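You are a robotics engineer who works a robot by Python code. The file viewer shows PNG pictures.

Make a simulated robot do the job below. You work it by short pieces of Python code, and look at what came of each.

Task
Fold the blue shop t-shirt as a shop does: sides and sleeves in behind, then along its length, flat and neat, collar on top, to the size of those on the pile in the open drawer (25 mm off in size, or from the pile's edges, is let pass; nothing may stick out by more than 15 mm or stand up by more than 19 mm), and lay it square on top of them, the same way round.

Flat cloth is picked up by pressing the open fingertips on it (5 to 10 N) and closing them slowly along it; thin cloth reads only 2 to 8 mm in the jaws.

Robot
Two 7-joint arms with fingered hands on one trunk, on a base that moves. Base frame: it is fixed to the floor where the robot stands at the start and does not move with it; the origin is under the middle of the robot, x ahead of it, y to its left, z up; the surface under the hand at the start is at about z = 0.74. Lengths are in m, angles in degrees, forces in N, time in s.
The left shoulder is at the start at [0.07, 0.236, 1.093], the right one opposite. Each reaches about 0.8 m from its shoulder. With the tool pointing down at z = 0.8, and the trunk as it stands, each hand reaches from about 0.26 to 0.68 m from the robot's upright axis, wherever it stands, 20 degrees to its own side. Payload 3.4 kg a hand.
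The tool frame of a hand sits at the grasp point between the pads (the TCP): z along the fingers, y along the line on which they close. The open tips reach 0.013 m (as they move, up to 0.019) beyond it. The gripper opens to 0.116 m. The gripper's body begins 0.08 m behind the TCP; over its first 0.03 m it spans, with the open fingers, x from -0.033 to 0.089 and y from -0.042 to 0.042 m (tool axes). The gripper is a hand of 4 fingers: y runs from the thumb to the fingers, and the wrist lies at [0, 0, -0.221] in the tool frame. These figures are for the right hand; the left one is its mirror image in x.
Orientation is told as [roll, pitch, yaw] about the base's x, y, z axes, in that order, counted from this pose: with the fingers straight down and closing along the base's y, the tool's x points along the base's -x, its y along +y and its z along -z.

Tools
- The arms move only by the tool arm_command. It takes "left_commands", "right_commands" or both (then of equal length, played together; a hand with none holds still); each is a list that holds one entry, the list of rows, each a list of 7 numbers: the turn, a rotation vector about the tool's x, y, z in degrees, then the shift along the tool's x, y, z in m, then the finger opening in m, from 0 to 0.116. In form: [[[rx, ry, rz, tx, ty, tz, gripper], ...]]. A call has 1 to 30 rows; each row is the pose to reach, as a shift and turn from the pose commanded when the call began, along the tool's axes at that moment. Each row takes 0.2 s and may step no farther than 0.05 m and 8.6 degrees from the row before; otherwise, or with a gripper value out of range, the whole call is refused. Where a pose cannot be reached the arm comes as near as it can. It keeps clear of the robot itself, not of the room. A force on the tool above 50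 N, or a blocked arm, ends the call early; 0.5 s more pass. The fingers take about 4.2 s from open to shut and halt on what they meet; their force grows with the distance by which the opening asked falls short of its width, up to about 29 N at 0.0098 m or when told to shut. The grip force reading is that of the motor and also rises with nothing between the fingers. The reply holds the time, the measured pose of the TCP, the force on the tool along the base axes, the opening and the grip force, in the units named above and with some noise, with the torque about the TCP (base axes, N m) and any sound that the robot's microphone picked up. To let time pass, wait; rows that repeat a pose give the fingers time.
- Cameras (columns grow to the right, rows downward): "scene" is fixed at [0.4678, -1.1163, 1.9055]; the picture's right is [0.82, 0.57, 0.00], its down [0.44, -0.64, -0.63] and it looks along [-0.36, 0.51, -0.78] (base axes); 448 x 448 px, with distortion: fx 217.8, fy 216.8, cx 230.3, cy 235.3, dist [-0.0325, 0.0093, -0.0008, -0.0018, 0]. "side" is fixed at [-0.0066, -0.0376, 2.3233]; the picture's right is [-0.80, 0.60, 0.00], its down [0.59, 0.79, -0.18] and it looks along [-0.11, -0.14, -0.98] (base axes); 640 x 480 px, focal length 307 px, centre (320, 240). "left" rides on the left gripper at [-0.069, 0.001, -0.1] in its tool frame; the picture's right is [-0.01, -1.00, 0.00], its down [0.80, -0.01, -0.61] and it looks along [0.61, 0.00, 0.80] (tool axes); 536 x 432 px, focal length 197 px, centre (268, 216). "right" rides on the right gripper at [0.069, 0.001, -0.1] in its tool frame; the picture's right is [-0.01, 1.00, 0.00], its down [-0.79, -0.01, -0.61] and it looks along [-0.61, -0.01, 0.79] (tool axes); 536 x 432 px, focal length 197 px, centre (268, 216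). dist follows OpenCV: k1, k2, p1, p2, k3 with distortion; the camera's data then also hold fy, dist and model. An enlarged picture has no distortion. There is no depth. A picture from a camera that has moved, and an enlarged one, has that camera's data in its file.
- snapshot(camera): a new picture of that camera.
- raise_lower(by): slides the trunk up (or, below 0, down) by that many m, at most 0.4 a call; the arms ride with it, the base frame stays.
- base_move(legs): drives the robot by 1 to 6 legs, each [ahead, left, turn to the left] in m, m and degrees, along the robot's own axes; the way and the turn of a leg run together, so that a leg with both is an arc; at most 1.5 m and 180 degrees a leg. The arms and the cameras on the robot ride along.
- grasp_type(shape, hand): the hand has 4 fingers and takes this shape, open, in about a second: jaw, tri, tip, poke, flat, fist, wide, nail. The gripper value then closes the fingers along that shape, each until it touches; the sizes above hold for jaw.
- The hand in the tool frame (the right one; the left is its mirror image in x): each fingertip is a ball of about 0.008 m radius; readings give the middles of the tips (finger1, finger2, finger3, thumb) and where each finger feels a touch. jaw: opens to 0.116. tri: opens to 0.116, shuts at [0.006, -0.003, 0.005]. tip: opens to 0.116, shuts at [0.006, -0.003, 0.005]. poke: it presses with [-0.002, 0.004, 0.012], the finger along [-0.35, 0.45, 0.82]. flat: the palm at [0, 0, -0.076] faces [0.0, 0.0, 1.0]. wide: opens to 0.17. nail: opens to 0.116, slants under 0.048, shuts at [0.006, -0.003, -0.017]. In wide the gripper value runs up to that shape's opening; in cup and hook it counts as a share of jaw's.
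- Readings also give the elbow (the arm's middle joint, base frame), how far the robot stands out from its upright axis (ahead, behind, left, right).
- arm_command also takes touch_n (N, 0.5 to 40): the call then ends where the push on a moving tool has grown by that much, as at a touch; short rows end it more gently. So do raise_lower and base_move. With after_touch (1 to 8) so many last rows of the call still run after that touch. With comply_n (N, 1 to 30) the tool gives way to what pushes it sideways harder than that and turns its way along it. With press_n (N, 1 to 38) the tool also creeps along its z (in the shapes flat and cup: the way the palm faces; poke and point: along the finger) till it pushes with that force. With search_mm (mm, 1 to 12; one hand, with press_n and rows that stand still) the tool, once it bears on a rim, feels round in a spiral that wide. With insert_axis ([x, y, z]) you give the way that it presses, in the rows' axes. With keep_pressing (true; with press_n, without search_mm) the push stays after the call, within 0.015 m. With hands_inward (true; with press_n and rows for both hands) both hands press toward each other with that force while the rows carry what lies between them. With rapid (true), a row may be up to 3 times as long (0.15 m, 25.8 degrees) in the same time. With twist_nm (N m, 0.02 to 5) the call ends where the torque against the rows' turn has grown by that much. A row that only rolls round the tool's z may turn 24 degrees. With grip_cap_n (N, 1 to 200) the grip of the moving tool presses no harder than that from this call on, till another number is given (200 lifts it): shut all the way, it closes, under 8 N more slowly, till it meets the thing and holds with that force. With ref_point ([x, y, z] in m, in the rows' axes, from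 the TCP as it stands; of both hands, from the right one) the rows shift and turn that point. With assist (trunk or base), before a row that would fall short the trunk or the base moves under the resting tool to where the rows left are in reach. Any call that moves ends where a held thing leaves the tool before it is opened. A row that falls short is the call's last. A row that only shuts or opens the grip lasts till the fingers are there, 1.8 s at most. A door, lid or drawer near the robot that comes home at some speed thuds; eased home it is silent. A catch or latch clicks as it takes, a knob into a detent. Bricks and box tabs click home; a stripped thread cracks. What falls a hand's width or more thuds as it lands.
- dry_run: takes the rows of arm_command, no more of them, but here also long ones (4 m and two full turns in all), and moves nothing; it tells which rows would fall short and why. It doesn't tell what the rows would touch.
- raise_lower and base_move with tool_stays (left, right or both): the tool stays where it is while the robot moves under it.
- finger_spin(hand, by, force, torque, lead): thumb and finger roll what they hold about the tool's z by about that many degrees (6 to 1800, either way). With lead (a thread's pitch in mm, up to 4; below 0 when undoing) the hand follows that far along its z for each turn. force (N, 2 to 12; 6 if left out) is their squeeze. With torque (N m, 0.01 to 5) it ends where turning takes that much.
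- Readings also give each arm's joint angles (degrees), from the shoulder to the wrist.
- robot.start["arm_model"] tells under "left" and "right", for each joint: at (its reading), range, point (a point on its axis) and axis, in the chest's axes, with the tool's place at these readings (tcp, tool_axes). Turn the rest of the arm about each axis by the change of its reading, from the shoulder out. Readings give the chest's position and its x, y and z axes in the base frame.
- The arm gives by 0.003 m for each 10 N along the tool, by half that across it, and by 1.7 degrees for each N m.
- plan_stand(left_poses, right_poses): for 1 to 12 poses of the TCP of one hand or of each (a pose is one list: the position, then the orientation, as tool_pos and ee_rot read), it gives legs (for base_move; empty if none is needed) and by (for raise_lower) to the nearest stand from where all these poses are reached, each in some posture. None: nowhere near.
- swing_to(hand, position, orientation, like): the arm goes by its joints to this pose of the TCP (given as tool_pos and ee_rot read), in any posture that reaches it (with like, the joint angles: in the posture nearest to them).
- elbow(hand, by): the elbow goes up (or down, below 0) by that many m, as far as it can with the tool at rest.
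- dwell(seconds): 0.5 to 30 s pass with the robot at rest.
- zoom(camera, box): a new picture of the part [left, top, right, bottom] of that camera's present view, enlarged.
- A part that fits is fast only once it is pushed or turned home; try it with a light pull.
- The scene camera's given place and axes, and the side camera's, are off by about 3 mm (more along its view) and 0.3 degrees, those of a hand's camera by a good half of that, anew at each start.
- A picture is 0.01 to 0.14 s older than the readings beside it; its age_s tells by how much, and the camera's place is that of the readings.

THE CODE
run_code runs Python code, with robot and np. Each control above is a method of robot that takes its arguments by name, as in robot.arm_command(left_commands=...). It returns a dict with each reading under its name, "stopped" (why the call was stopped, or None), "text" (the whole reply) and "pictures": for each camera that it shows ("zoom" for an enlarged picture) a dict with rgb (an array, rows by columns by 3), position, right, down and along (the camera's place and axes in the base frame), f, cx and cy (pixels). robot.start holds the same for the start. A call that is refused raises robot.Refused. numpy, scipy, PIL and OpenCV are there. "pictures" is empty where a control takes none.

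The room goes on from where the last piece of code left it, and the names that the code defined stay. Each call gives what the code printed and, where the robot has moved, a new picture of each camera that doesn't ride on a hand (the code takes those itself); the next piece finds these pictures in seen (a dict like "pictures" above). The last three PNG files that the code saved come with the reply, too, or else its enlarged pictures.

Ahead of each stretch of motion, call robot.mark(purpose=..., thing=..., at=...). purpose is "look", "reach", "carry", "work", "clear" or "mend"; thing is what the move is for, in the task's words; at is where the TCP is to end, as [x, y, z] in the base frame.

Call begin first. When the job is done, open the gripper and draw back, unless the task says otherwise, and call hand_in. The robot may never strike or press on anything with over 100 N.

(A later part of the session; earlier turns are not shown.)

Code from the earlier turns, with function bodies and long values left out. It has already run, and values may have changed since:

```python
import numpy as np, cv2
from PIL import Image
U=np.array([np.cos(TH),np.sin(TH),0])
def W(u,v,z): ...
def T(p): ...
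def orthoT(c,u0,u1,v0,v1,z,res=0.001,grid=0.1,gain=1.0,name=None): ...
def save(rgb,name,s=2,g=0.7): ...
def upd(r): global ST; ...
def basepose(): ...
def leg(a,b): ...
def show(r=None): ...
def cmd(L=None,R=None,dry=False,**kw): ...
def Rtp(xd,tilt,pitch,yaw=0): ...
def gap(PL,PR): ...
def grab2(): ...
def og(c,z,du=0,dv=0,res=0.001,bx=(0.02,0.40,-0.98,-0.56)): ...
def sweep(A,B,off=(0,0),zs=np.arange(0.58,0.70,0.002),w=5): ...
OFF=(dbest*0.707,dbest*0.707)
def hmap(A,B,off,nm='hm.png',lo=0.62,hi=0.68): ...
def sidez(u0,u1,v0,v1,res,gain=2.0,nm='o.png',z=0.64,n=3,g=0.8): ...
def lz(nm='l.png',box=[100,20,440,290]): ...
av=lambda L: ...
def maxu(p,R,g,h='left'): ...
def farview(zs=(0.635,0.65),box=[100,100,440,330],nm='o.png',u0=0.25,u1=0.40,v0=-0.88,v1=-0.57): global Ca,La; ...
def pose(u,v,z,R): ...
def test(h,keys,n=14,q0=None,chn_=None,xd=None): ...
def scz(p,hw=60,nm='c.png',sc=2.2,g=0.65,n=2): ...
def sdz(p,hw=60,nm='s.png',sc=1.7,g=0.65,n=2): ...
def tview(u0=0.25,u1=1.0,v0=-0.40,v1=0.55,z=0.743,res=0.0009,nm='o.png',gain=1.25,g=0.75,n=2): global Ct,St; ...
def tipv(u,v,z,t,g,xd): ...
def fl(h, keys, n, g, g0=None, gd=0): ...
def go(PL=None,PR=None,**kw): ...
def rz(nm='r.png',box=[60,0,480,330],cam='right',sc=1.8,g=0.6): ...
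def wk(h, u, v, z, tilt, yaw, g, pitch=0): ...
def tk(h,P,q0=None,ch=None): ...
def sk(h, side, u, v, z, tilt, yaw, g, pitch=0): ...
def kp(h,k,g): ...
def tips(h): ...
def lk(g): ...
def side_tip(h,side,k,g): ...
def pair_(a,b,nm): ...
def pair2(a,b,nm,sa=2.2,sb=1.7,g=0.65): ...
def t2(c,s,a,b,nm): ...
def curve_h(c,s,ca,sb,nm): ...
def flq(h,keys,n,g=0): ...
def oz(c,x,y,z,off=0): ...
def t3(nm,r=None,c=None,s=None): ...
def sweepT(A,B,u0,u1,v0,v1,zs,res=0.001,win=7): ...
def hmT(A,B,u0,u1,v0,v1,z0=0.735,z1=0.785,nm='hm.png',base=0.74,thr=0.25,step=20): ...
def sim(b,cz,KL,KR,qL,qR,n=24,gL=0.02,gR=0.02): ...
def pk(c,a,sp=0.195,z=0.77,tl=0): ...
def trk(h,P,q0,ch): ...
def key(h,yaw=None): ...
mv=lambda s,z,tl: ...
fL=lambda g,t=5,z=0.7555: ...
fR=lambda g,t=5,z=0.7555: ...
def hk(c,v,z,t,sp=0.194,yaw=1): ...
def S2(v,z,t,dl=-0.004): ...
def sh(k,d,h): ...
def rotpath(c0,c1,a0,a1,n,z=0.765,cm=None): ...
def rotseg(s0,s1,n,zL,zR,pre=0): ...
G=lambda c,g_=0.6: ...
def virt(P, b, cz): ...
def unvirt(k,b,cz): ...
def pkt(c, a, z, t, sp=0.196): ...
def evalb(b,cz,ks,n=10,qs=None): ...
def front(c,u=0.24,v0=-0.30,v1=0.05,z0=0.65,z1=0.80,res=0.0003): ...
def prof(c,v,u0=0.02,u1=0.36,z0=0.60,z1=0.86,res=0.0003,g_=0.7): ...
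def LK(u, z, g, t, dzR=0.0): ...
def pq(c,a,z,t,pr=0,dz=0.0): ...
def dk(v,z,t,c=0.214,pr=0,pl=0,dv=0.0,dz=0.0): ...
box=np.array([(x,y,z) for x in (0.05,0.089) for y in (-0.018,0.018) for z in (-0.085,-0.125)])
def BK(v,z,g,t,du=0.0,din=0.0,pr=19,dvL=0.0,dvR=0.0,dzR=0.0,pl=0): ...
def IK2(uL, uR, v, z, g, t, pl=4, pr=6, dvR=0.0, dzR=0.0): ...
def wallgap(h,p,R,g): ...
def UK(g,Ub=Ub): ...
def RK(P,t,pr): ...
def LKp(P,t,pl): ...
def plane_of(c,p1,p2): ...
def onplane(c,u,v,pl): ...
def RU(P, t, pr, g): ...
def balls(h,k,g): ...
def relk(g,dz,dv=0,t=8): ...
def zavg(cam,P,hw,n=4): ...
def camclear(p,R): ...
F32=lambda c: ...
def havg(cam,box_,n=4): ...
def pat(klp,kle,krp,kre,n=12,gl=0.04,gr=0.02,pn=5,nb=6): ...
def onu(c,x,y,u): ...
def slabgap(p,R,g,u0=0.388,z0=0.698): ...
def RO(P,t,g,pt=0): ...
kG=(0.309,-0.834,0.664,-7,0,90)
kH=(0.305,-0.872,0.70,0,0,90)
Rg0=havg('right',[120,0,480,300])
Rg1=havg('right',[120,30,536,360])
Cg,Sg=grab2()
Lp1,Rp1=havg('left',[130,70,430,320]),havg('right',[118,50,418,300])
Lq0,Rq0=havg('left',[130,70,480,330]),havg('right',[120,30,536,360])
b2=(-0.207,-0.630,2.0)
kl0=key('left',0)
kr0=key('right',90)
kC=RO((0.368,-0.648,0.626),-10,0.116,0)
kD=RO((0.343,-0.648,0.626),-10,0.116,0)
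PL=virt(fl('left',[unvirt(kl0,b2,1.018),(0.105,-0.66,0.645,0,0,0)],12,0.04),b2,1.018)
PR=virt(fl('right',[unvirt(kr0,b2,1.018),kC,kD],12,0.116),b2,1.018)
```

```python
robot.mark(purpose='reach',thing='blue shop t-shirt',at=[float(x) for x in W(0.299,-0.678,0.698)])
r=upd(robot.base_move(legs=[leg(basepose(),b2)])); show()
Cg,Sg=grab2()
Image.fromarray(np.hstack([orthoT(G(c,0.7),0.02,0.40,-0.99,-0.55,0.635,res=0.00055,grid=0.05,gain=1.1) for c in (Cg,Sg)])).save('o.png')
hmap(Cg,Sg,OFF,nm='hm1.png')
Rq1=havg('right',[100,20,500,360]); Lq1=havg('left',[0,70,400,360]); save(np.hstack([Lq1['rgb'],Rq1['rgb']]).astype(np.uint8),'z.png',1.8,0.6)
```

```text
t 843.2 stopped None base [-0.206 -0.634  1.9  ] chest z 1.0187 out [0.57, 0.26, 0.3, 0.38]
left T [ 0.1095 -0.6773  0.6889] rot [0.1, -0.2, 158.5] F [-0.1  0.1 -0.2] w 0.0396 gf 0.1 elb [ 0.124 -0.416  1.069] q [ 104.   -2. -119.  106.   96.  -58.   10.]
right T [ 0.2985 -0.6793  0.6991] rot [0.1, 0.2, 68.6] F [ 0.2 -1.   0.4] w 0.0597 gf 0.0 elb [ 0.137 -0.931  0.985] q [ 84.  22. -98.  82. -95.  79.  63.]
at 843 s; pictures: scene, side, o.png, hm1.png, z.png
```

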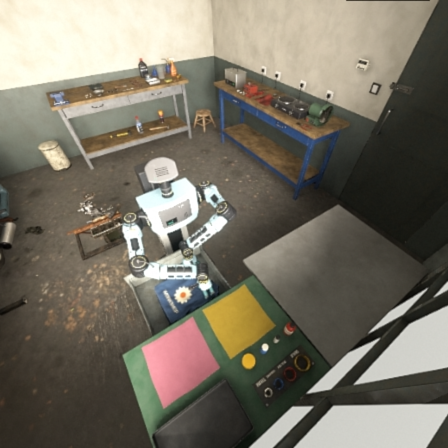

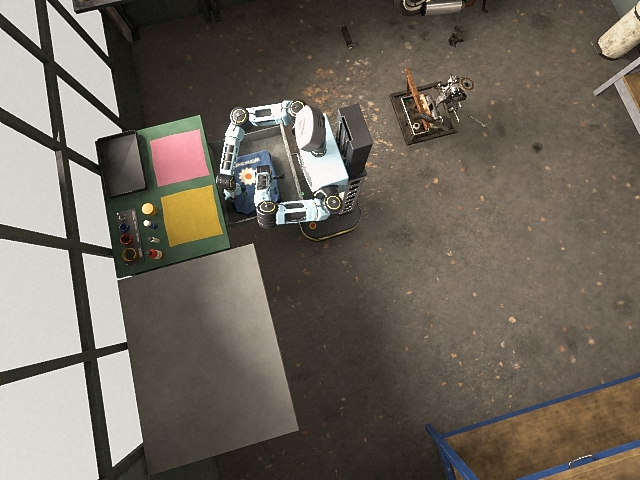

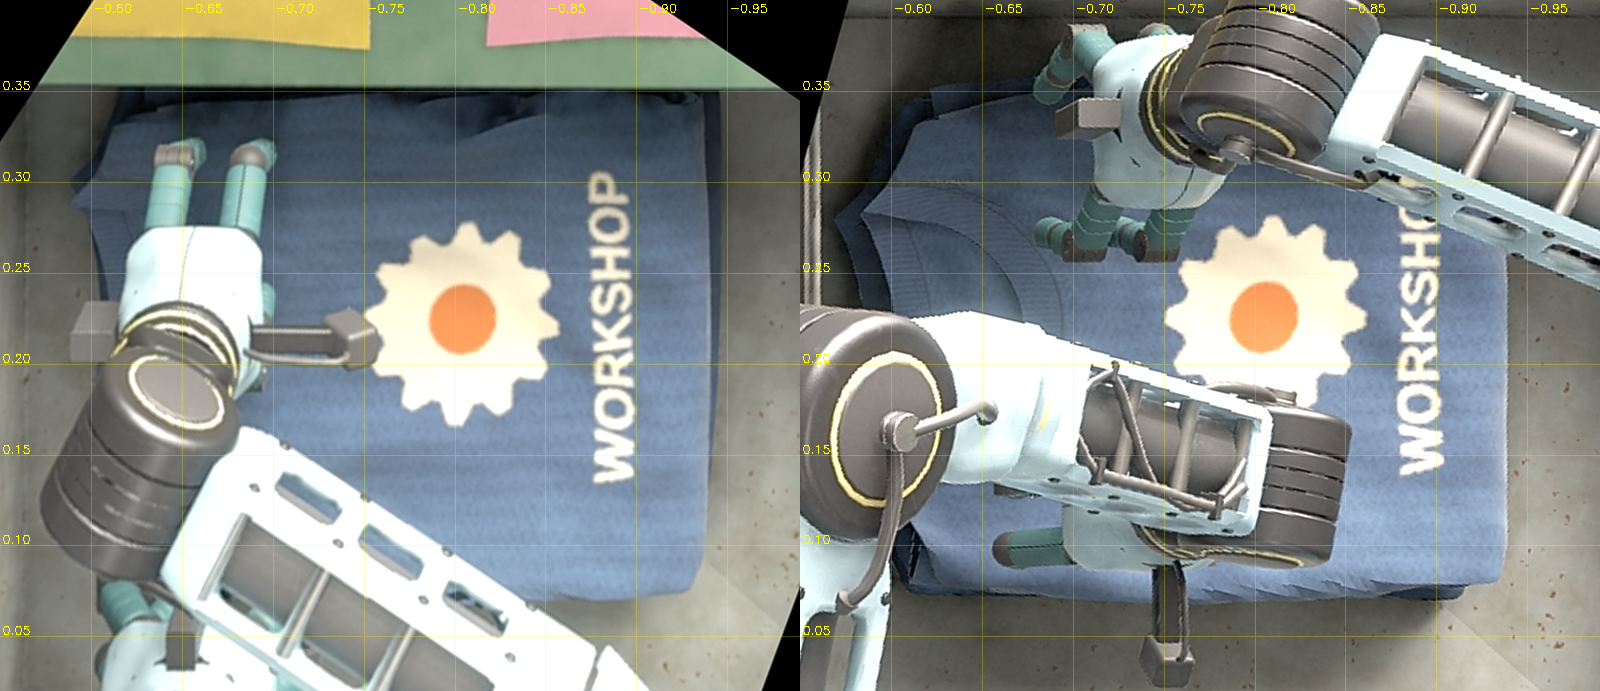

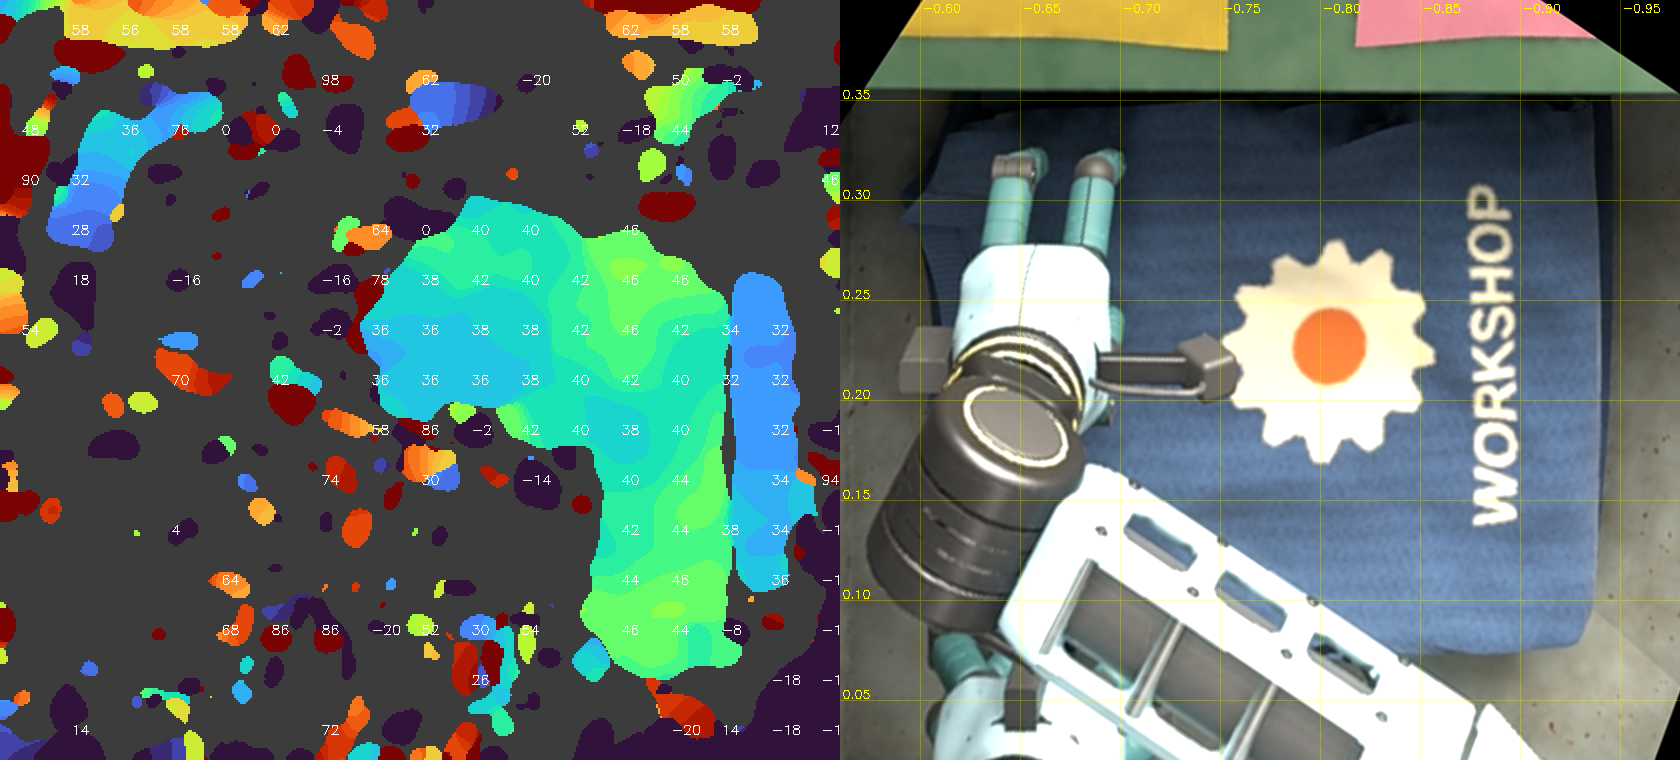

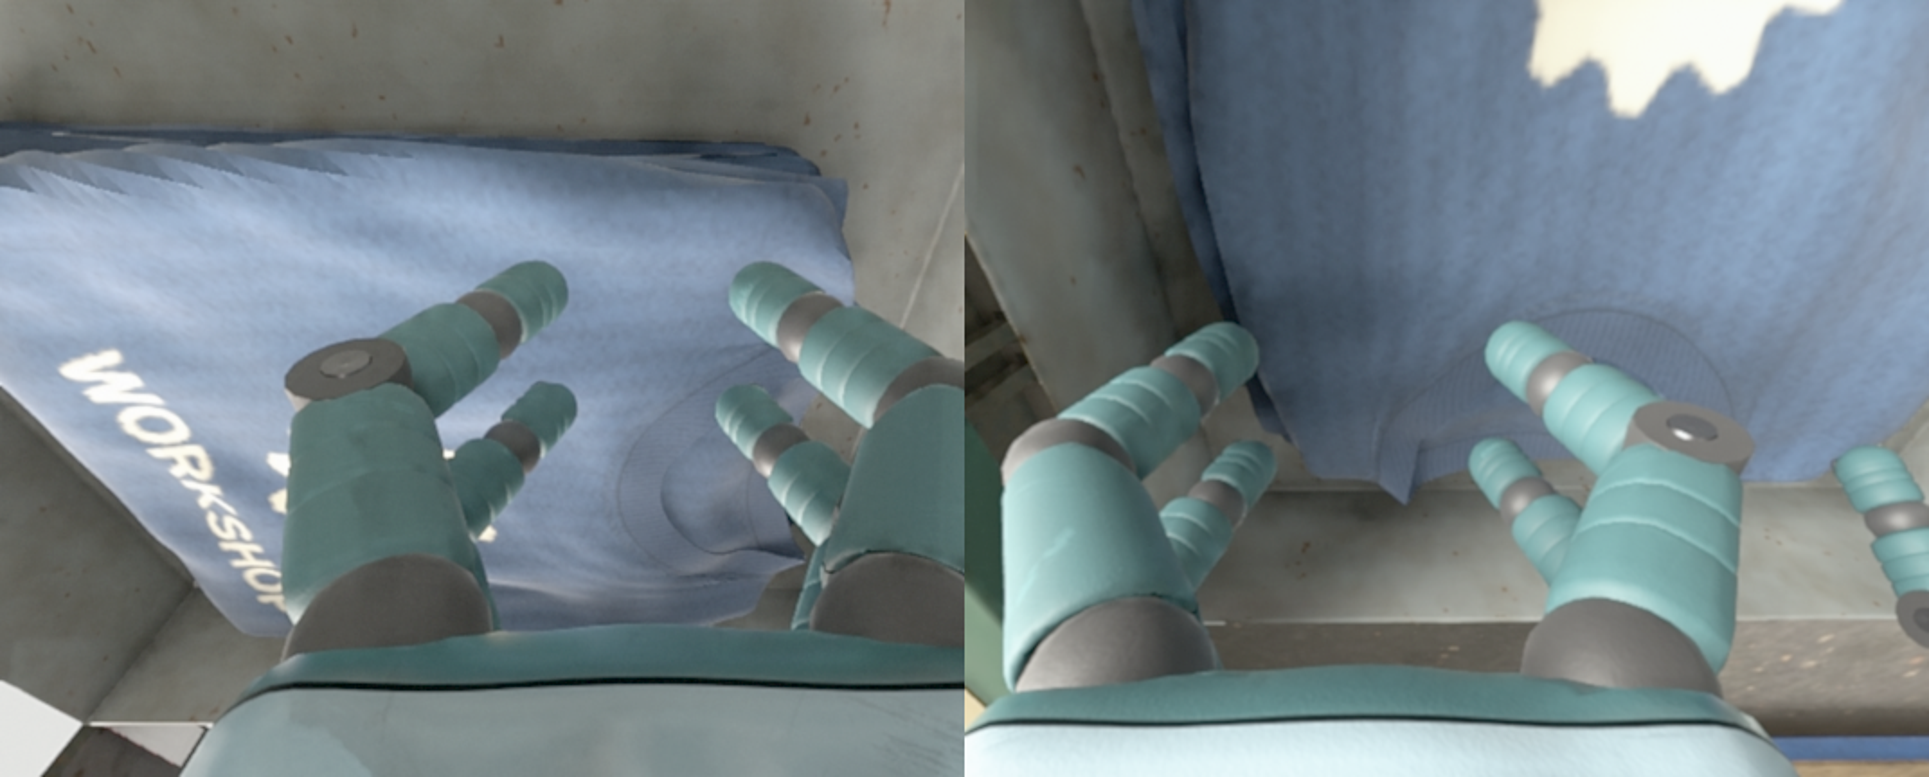

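```python
def RO(P,t,g,pt=0,yw=90):
    R=Rtp(-1,t,pt,yw); e=R[:,1]*np.sign(R[:,1]@U); return (*T(W(*P)-e*(g/2+0.008)-R[:,2]*0.005),t,pt,yw)
def palmgap(p,R,u0=0.386,z0=0.715):
    pts=[(x,y,z) for x in (-0.033,0.033) for y in (-0.042,0.042) for z in (-0.08,-0.095,-0.11)]+[tuple(b_) for b_ in box]+[(-0.06,y,z) for y in (-0.015,0.015) for z in (-0.09,-0.13)]
    q=np.array([T(p+R@np.array(x)) for x in pts]); return round(float(min(np.hypot(max(0,u0-x[0]),max(0,z0-x[2],x[2]-0.742)) for x in q)),4)
for yw in (78,102):
    k=RO((0.367,-0.647,0.624),-13,0.116,0,yw); print(yw,np.round(k,4)); print(balls('right',k,0.116))
kl0=key('left',0); kr0=key('right',90); yw=102
kA=(0.298,-0.668,0.678,-10,0,99); kB=RO((0.368,-0.647,0.642),-13,0.116,0,yw); kC=RO((0.368,-0.647,0.624),-13,0.116,0,yw)
PR=fl('right',[kr0,kA,kB,kC],16,0.116,g0=0.06); PL=fl('left',[kl0,(0.106,-0.659,0.668,0,0,0),(0.104,-0.656,0.6425,0,0,0)],16,0.04)
print([(round(T(p[0])[2],3),slabgap(*p,u0=0.386,z0=0.715),palmgap(*p[:2])) for p in PR])
print(cmd(PL,PR,dry=True)['text'][:200].split('left fingertips')[0],min(gap(PL,PR)))
```

```text
78 [  0.3052  -0.6339   0.6437 -13.       0.      78.    ]
[[ 0.2372 -0.6388  0.6537]
 [ 0.2451 -0.6017  0.6537]
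 [ 0.363  -0.6656  0.624 ]
 [ 0.371  -0.6284  0.624 ]]
102 [  0.3052  -0.6601   0.6437 -13.       0.     102.    ]
[[ 0.2372 -0.6552  0.6537]
 [ 0.2451 -0.6923  0.6537]
 [ 0.363  -0.6284  0.624 ]
 [ 0.371  -0.6656  0.624 ]]
[(np.float64(0.697), 0.0202, 0.0557), (np.float64(0.695), 0.0187, 0.052), (np.float64(0.693), 0.0172, 0.0477), (np.float64(0.69), 0.0156, 0.0431), (np.float64(0.687), 0.014, 0.0384), (np.float64(0.683), 0.0126, 0.0339), (np.float64(0.679), 0.0122, 0.0301), (np.float64(0.675), 0.0124, 0.0266), (np.float64(0.671), 0.011, 0.0219), (np.float64(0.667), 0.0095, 0.0169), (np.float64(0.663), 0.0095, 0.0128), (np.float64(0.658), 0.011, 0.012), (np.float64(0.654), 0.0128, 0.012), (np.float64(0.65), 0.013, 0.0105), (np.float64(0.647), 0.0119, 0.009), (np.float64(0.644), 0.0116, 0.0087)]
every row is in reach
 0.089
at 843 s; pictures: scene, side
```

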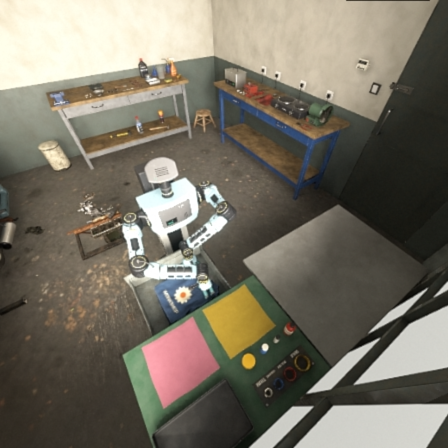

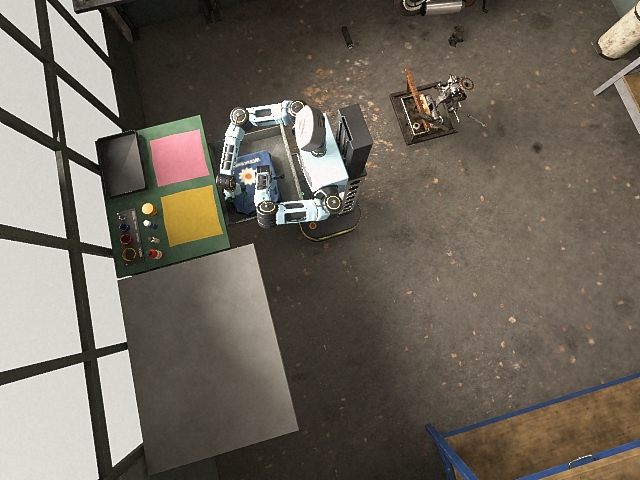

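```python
kB=RO((0.368,-0.653,0.642),-13,0.116,0,yw); kC=RO((0.3675,-0.653,0.624),-13,0.116,0,yw); kA=(0.298,-0.672,0.678,-10,0,99)
PR=fl('right',[kr0,kA,kB,kC],16,0.116,g0=0.06)
robot.mark(purpose='reach',thing='blue shop t-shirt',at=[float(x) for x in PR[-1][0]])
r=go(PL,PR)
Rg=havg('right',[60,40,360,340]); Lg=havg('left',[130,70,430,320]); save(np.clip(np.hstack([Lg['rgb'],Rg['rgb']*1.5]),0,255).astype(np.uint8),'z.png',1.8,0.7)
Sz=zavg('side',(0.33,-0.70,0.63),40,3)
Image.fromarray(orthoT(G(dict(Sz,rgb=np.clip(Sz['rgb']*1.3,0,255)),0.7),0.24,0.42,-0.90,-0.55,0.63,res=0.0003,grid=0.02)).save('o.png')
```

```text
t 846.9 stopped None base [-0.206 -0.634  1.9  ] chest z 1.0188 out [0.62, 0.26, 0.3, 0.31]
left T [ 0.1046 -0.6561  0.6433] rot [0.1, -0.2, 158.5] F [0.3 0.  1.9] w 0.0396 gf 0.0 elb [ 0.127 -0.411  1.046] q [  99.   -1. -125.  106.   89.  -53.   12.]
right T [ 0.3058 -0.6665  0.6437] rot [13.0, 0.0, 80.8] F [-0.5 -0.6  0. ] w 0.1162 gf 0.1 elb [ 0.137 -0.853  0.949] q [ 76.   6. -98.  50. -87.  84.  35.]
at 847 s; pictures: scene, side, z.png, o.png
```

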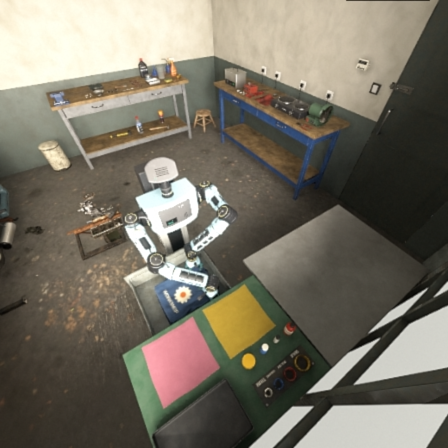

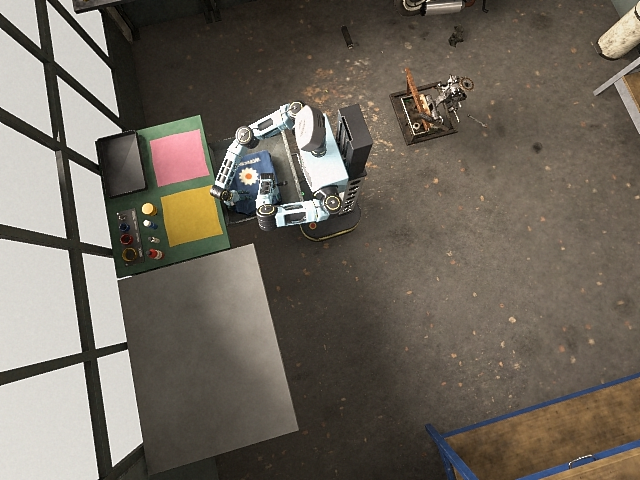

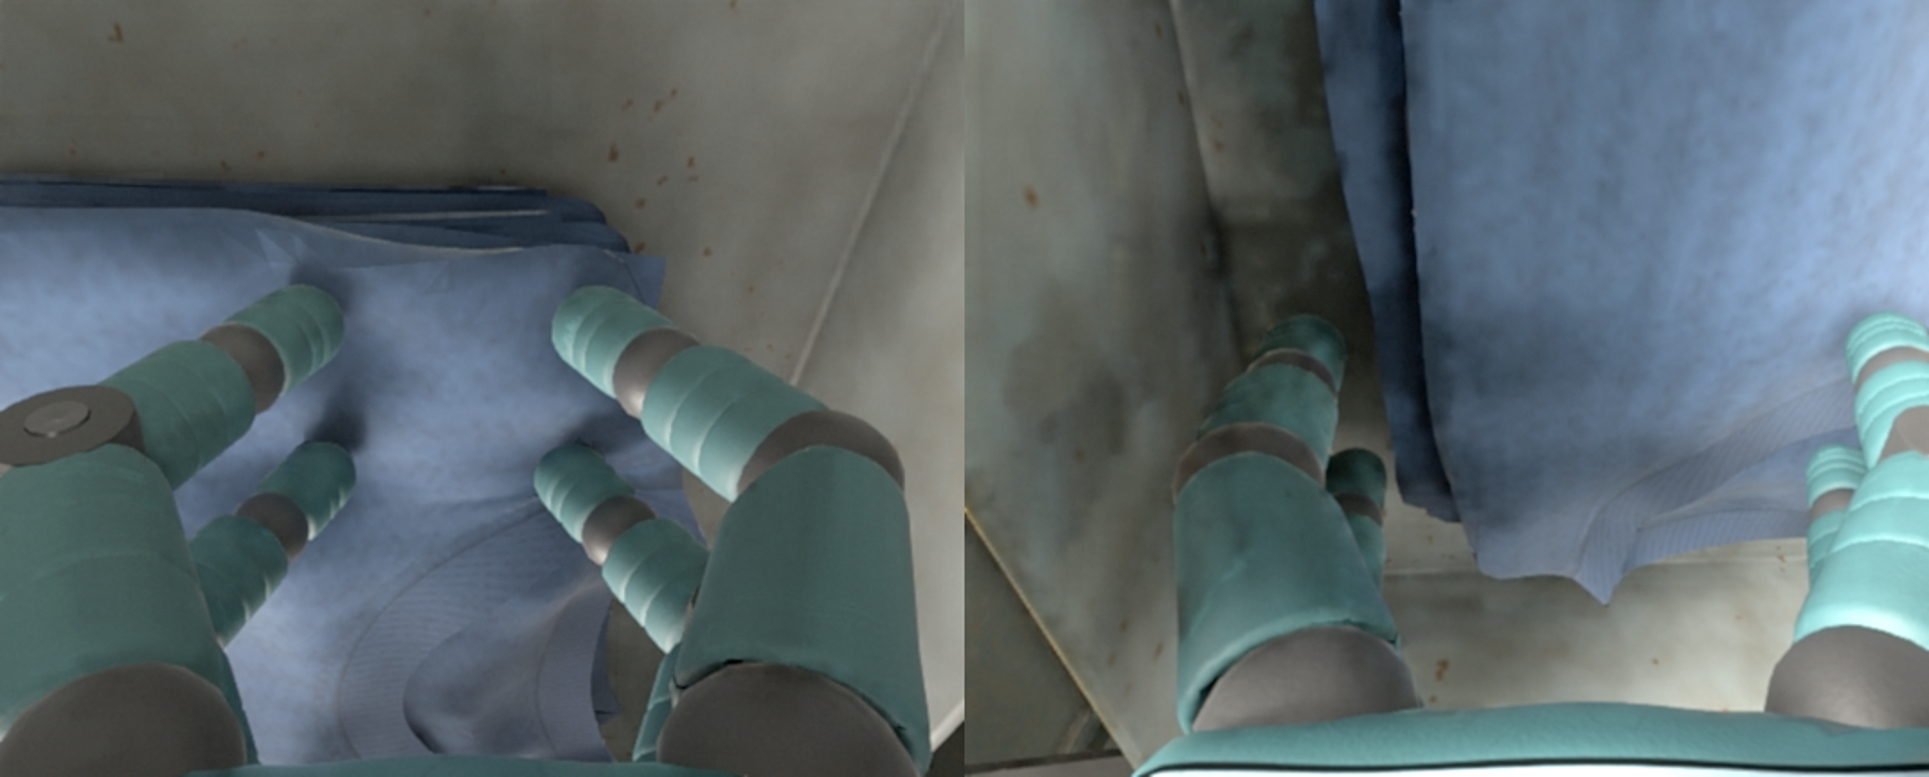

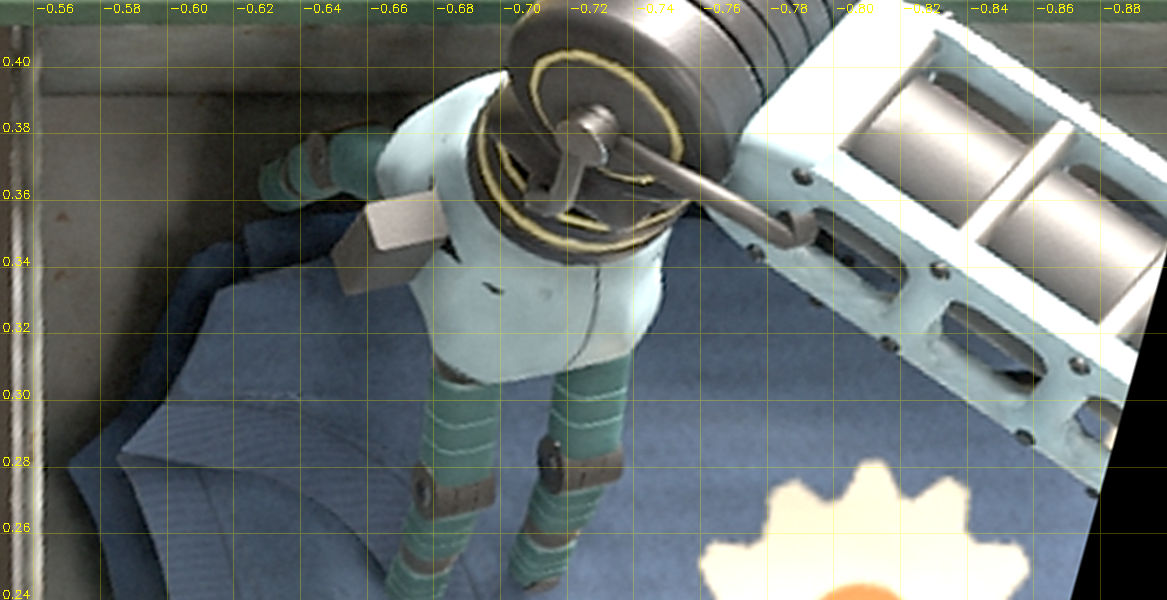

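```python
kr0=key('right',90); kD=RO((0.348,-0.655,0.624),-13,0.116,0,yw)
robot.mark(purpose='work',thing='blue shop t-shirt',at=[float(x) for x in W(*kD[:3])])
PR=fl('right',[kr0,kD],7,0.116)
r=go(None,PR,touch_n=6)
Rg=havg('right',[60,40,360,340]); save(np.clip(Rg['rgb']*1.5,0,255).astype(np.uint8),'z.png',2.0,0.7)
Sz=zavg('side',(0.33,-0.70,0.63),40,3)
Image.fromarray(orthoT(G(dict(Sz,rgb=np.clip(Sz['rgb']*1.3,0,255)),0.7),0.24,0.42,-0.90,-0.55,0.63,res=0.0003,grid=0.02)).save('o.png')
```

```text
t 849.0 stopped None base [-0.206 -0.634  1.9  ] chest z 1.0187 out [0.6, 0.26, 0.3, 0.33]
left T [ 0.1045 -0.6558  0.6431] rot [0.1, -0.2, 158.5] F [-0.2  0.   1.5] w 0.0399 gf 0.0 elb [ 0.127 -0.411  1.046] q [  99.   -1. -125.  106.   89.  -53.   12.]
right T [ 0.2867 -0.6679  0.6438] rot [12.8, 0.0, 80.8] F [ 1.3 -1.   1.5] w 0.1162 gf 0.1 elb [ 0.137 -0.875  0.95 ] q [ 76.  10. -99.  60. -88.  83.  40.]
at 849 s; pictures: scene, side, z.png, o.png
```

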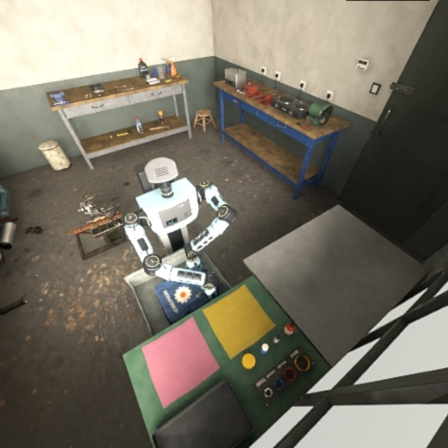

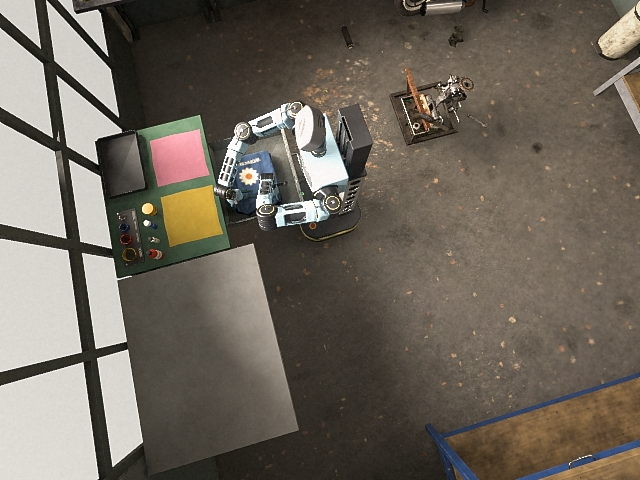

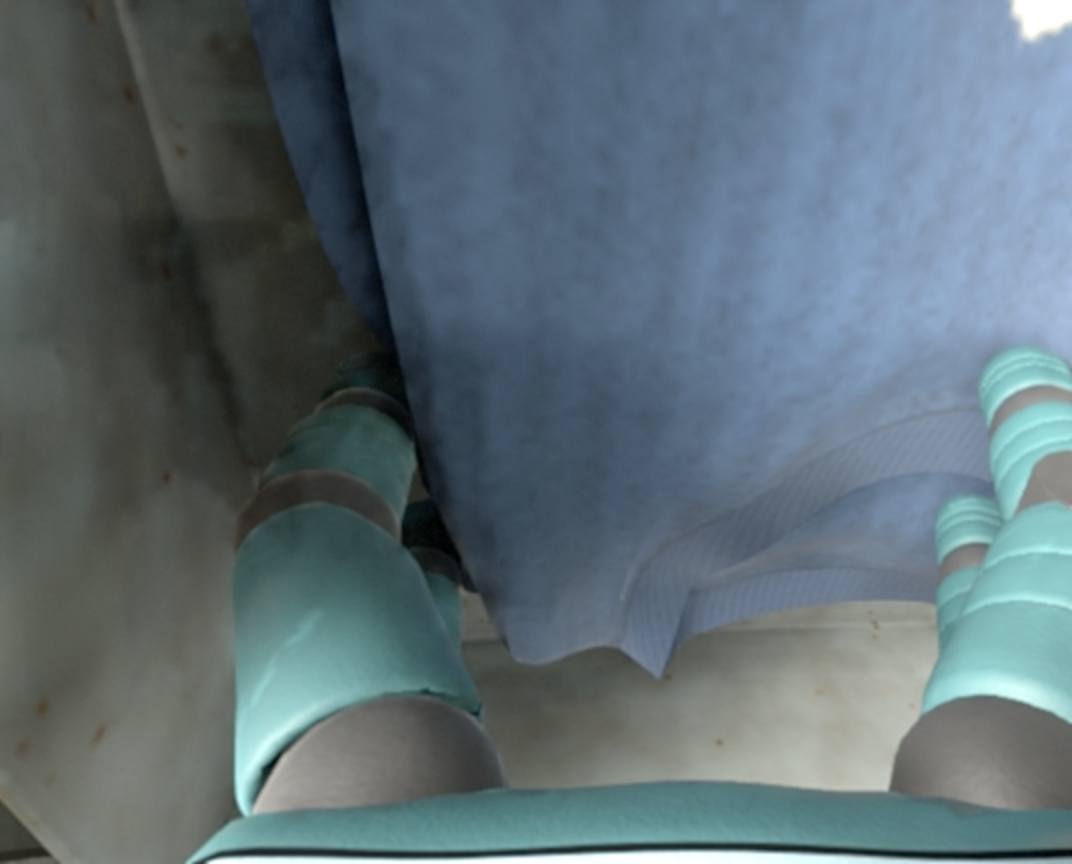

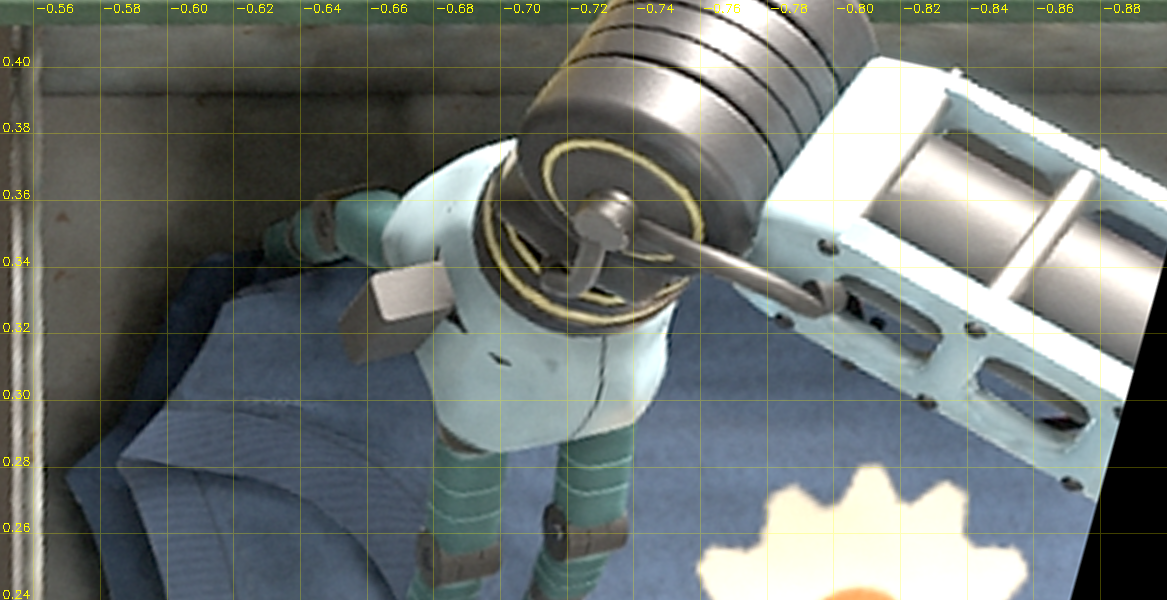

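```python
kr0=key('right',90); kE=RO((0.362,-0.654,0.627),-13,0.116,0,yw); kF=RO((0.364,-0.658,0.652),-11,0.116,0,yw)
robot.mark(purpose='clear',thing='blue shop t-shirt',at=[float(x) for x in W(*kF[:3])])
PR=fl('right',[kr0,kE,kF],8,0.116)
print(min(slabgap(*p,u0=0.386,z0=0.715) for p in PR),min(palmgap(*p[:2]) for p in PR))
r=go(None,PR)
Rg=havg('right',[60,40,360,340]); save(np.clip(Rg['rgb']*1.5,0,255).astype(np.uint8),'z.png',2.0,0.7)
Sz=zavg('side',(0.33,-0.70,0.63),40,3); Cz=zavg('scene',(0.28,-0.70,0.63),34,4)
Image.fromarray(np.vstack([orthoT(G(dict(c,rgb=np.clip(c['rgb']*1.3,0,255)),0.7),0.24,0.42,-0.90,-0.55,0.63,res=0.0003,grid=0.02) for c in (Sz,Rg)])).save('o.png')
```

```text
0.0111 0.015
t 851.5 stopped None base [-0.206 -0.634  1.9  ] chest z 1.0187 out [0.6, 0.26, 0.3, 0.33]
left T [ 0.1038 -0.6561  0.643 ] rot [0.1, -0.2, 158.5] F [0.  0.5 1.7] w 0.0403 gf 0.0 elb [ 0.127 -0.411  1.046] q [  99.   -1. -125.  106.   89.  -53.   12.]
right T [ 0.3007 -0.6711  0.6695] rot [11.2, 0.1, 80.4] F [ 0.2 -0.7 -0.1] w 0.1162 gf 0.0 elb [ 0.14  -0.879  0.963] q [ 79.  11. -98.  61. -88.  85.  40.]
at 852 s; pictures: scene, side, z.png, o.png
```

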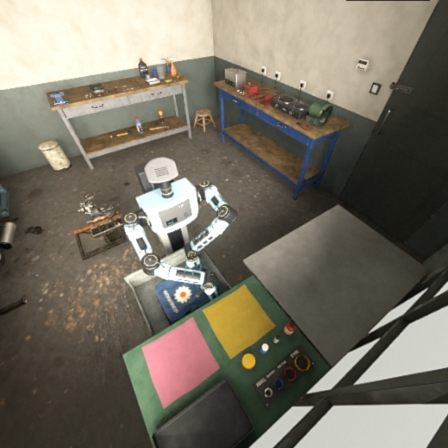

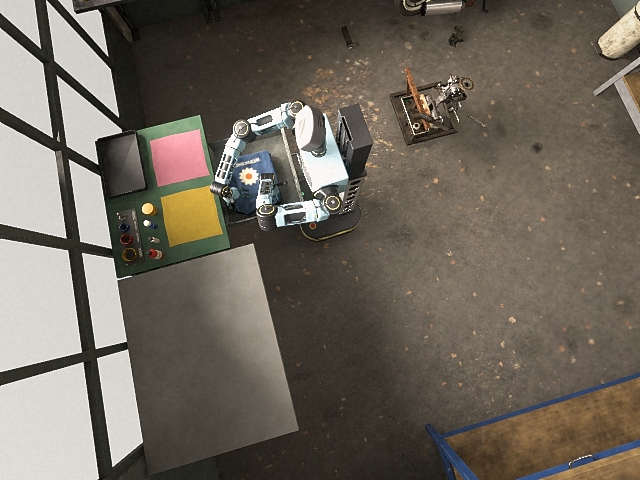

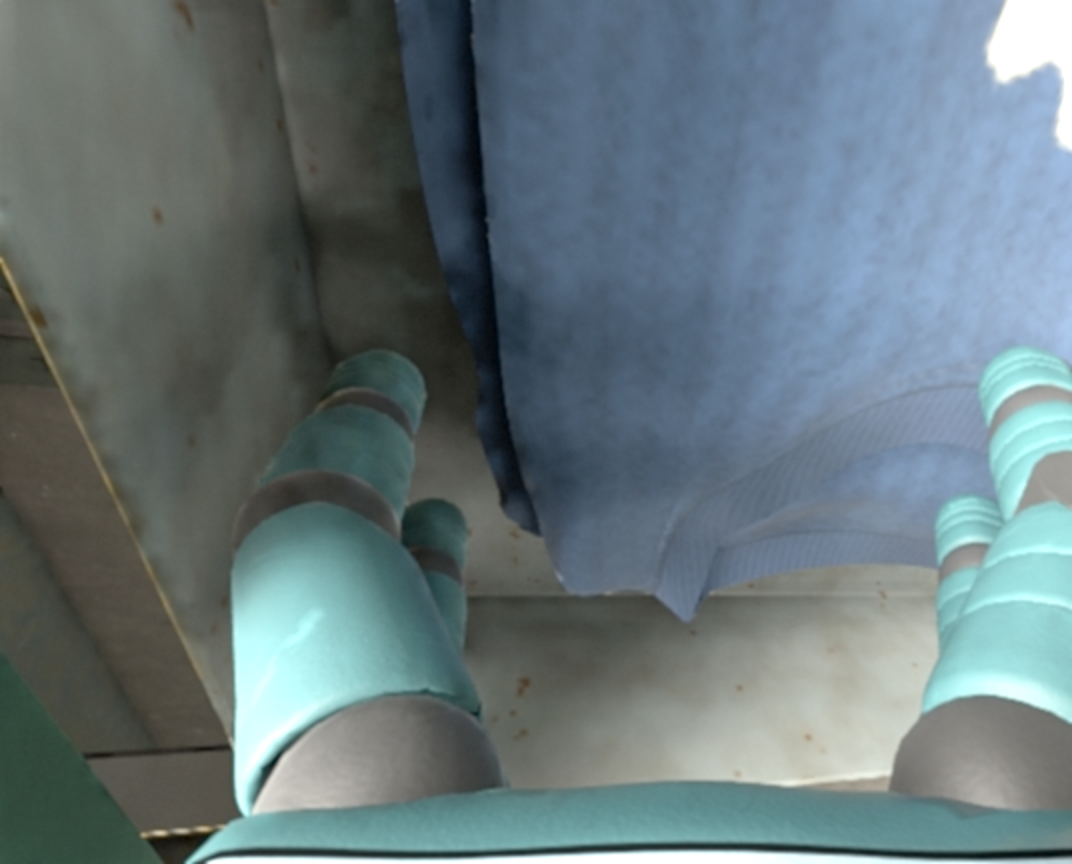

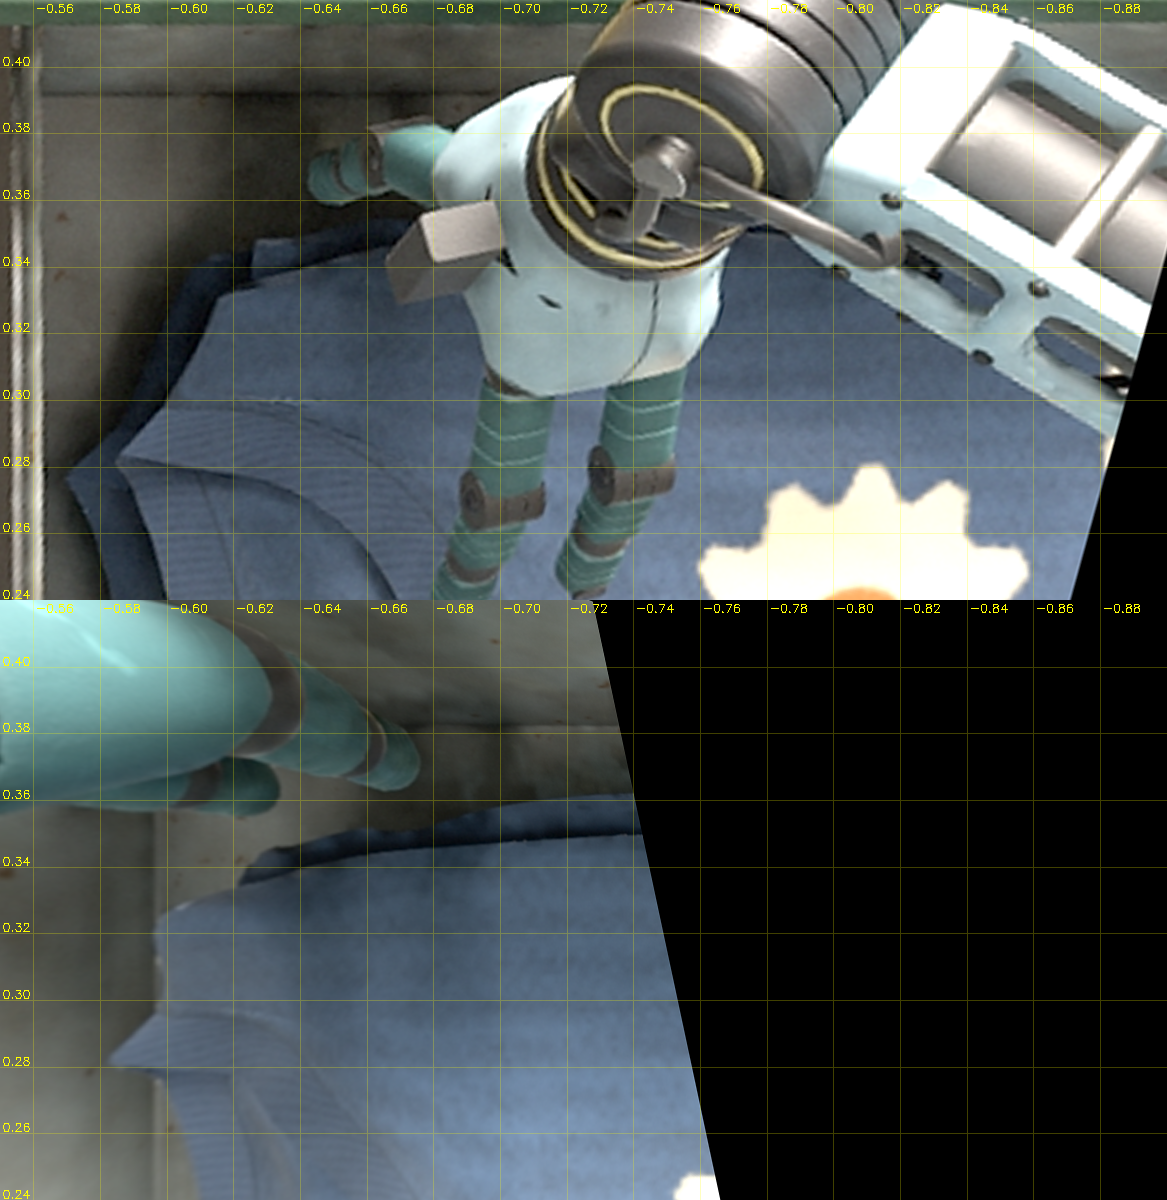

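```python
kl0=key('left',0); kr0=key('right',90)
kA=(0.297,-0.70,0.678,-3,0,95); kB=(0.296,-0.726,0.664,0,0,90); kC=(0.299,-0.728,0.6505,0,0,90)
PR=fl('right',[kr0,kA,kB,kC],15,0.052,g0=0.116)
PR+=[kp('right',(u,-0.728,z,0,0,90),0.052) for u,z in ((0.3005,0.6495),(0.302,0.649),(0.3035,0.649),(0.305,0.649),(0.305,0.649))]
PL=fl('left',[kl0,(0.104,-0.656,0.665,0,0,0),(0.10,-0.65,0.70,0,0,0)],12,0.04); PL+=[PL[-1]]*8
print([(round(T(p[0])[2],3),round(p[2],3),slabgap(*p,u0=0.386,z0=0.715)) for p in PR])
print(np.round([min(b_[2] for b_ in [T(p[0]+p[1][:,1]*s*(p[2]/2+0.008)+p[1][:,2]*0.005) for s in (1,-1)]) for p in PR],3))
robot.mark(purpose='work',thing='blue shop t-shirt',at=[float(x) for x in PR[-1][0]])
r=go(PL,PR)
Rg=havg('right',[90,0,390,300]); save(np.clip(Rg['rgb']*1.5,0,255).astype(np.uint8),'z.png',2.0,0.7)
Sz=zavg('side',(0.33,-0.70,0.63),40,3)
Image.fromarray(np.vstack([orthoT(G(dict(c,rgb=np.clip(c['rgb']*1.3,0,255)),0.7),0.24,0.42,-0.90,-0.55,0.63,res=0.0003,grid=0.02) for c in (Sz,Rg)])).save('o.png')
```

```text
[(np.float64(0.671), 0.111, 0.0122), (np.float64(0.673), 0.105, 0.0122), (np.float64(0.675), 0.1, 0.0126), (np.float64(0.676), 0.094, 0.0138), (np.float64(0.677), 0.089, 0.0154), (np.float64(0.678), 0.083, 0.0172), (np.float64(0.678), 0.078, 0.0189), (np.float64(0.676), 0.072, 0.0206), (np.float64(0.673), 0.067, 0.0226), (np.float64(0.669), 0.061, 0.0245), (np.float64(0.665), 0.056, 0.027), (np.float64(0.661), 0.052, 0.029), (np.float64(0.657), 0.052, 0.03), (np.float64(0.654), 0.052, 0.0311), (np.float64(0.65), 0.052, 0.0317), (np.float64(0.65), 0.052, 0.0309), (np.float64(0.649), 0.052, 0.0298), (np.float64(0.649), 0.052, 0.0286), (np.float64(0.649), 0.052, 0.0273), (np.float64(0.649), 0.052, 0.0273)]
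[0.655 0.659 0.662 0.666 0.668 0.67  0.671 0.67  0.667 0.664 0.66  0.656 0.652 0.649 0.646 0.644 0.644 0.644 0.644 0.644]
t 856.0 stopped None base [-0.206 -0.634  1.9  ] chest z 1.0184 out [0.57, 0.26, 0.3, 0.41]
left T [ 0.1    -0.6506  0.6993] rot [-0.3, 0.1, 159.0] F [-0.3  0.4 -0.4] w 0.0396 gf 0.1 elb [ 0.121 -0.394  1.082] q [ 106.    3. -120.  113.   95.  -58.   12.]
right T [ 0.3053 -0.7283  0.6489] rot [0.0, -0.3, 69.0] F [-0.6 -0.6  1. ] w 0.0518 gf 0.0 elb [ 0.125 -0.958  0.963] q [  79.   28. -100.   81.  -98.   73.   57.]
at 857 s; pictures: scene, side, z.png, o.png
```

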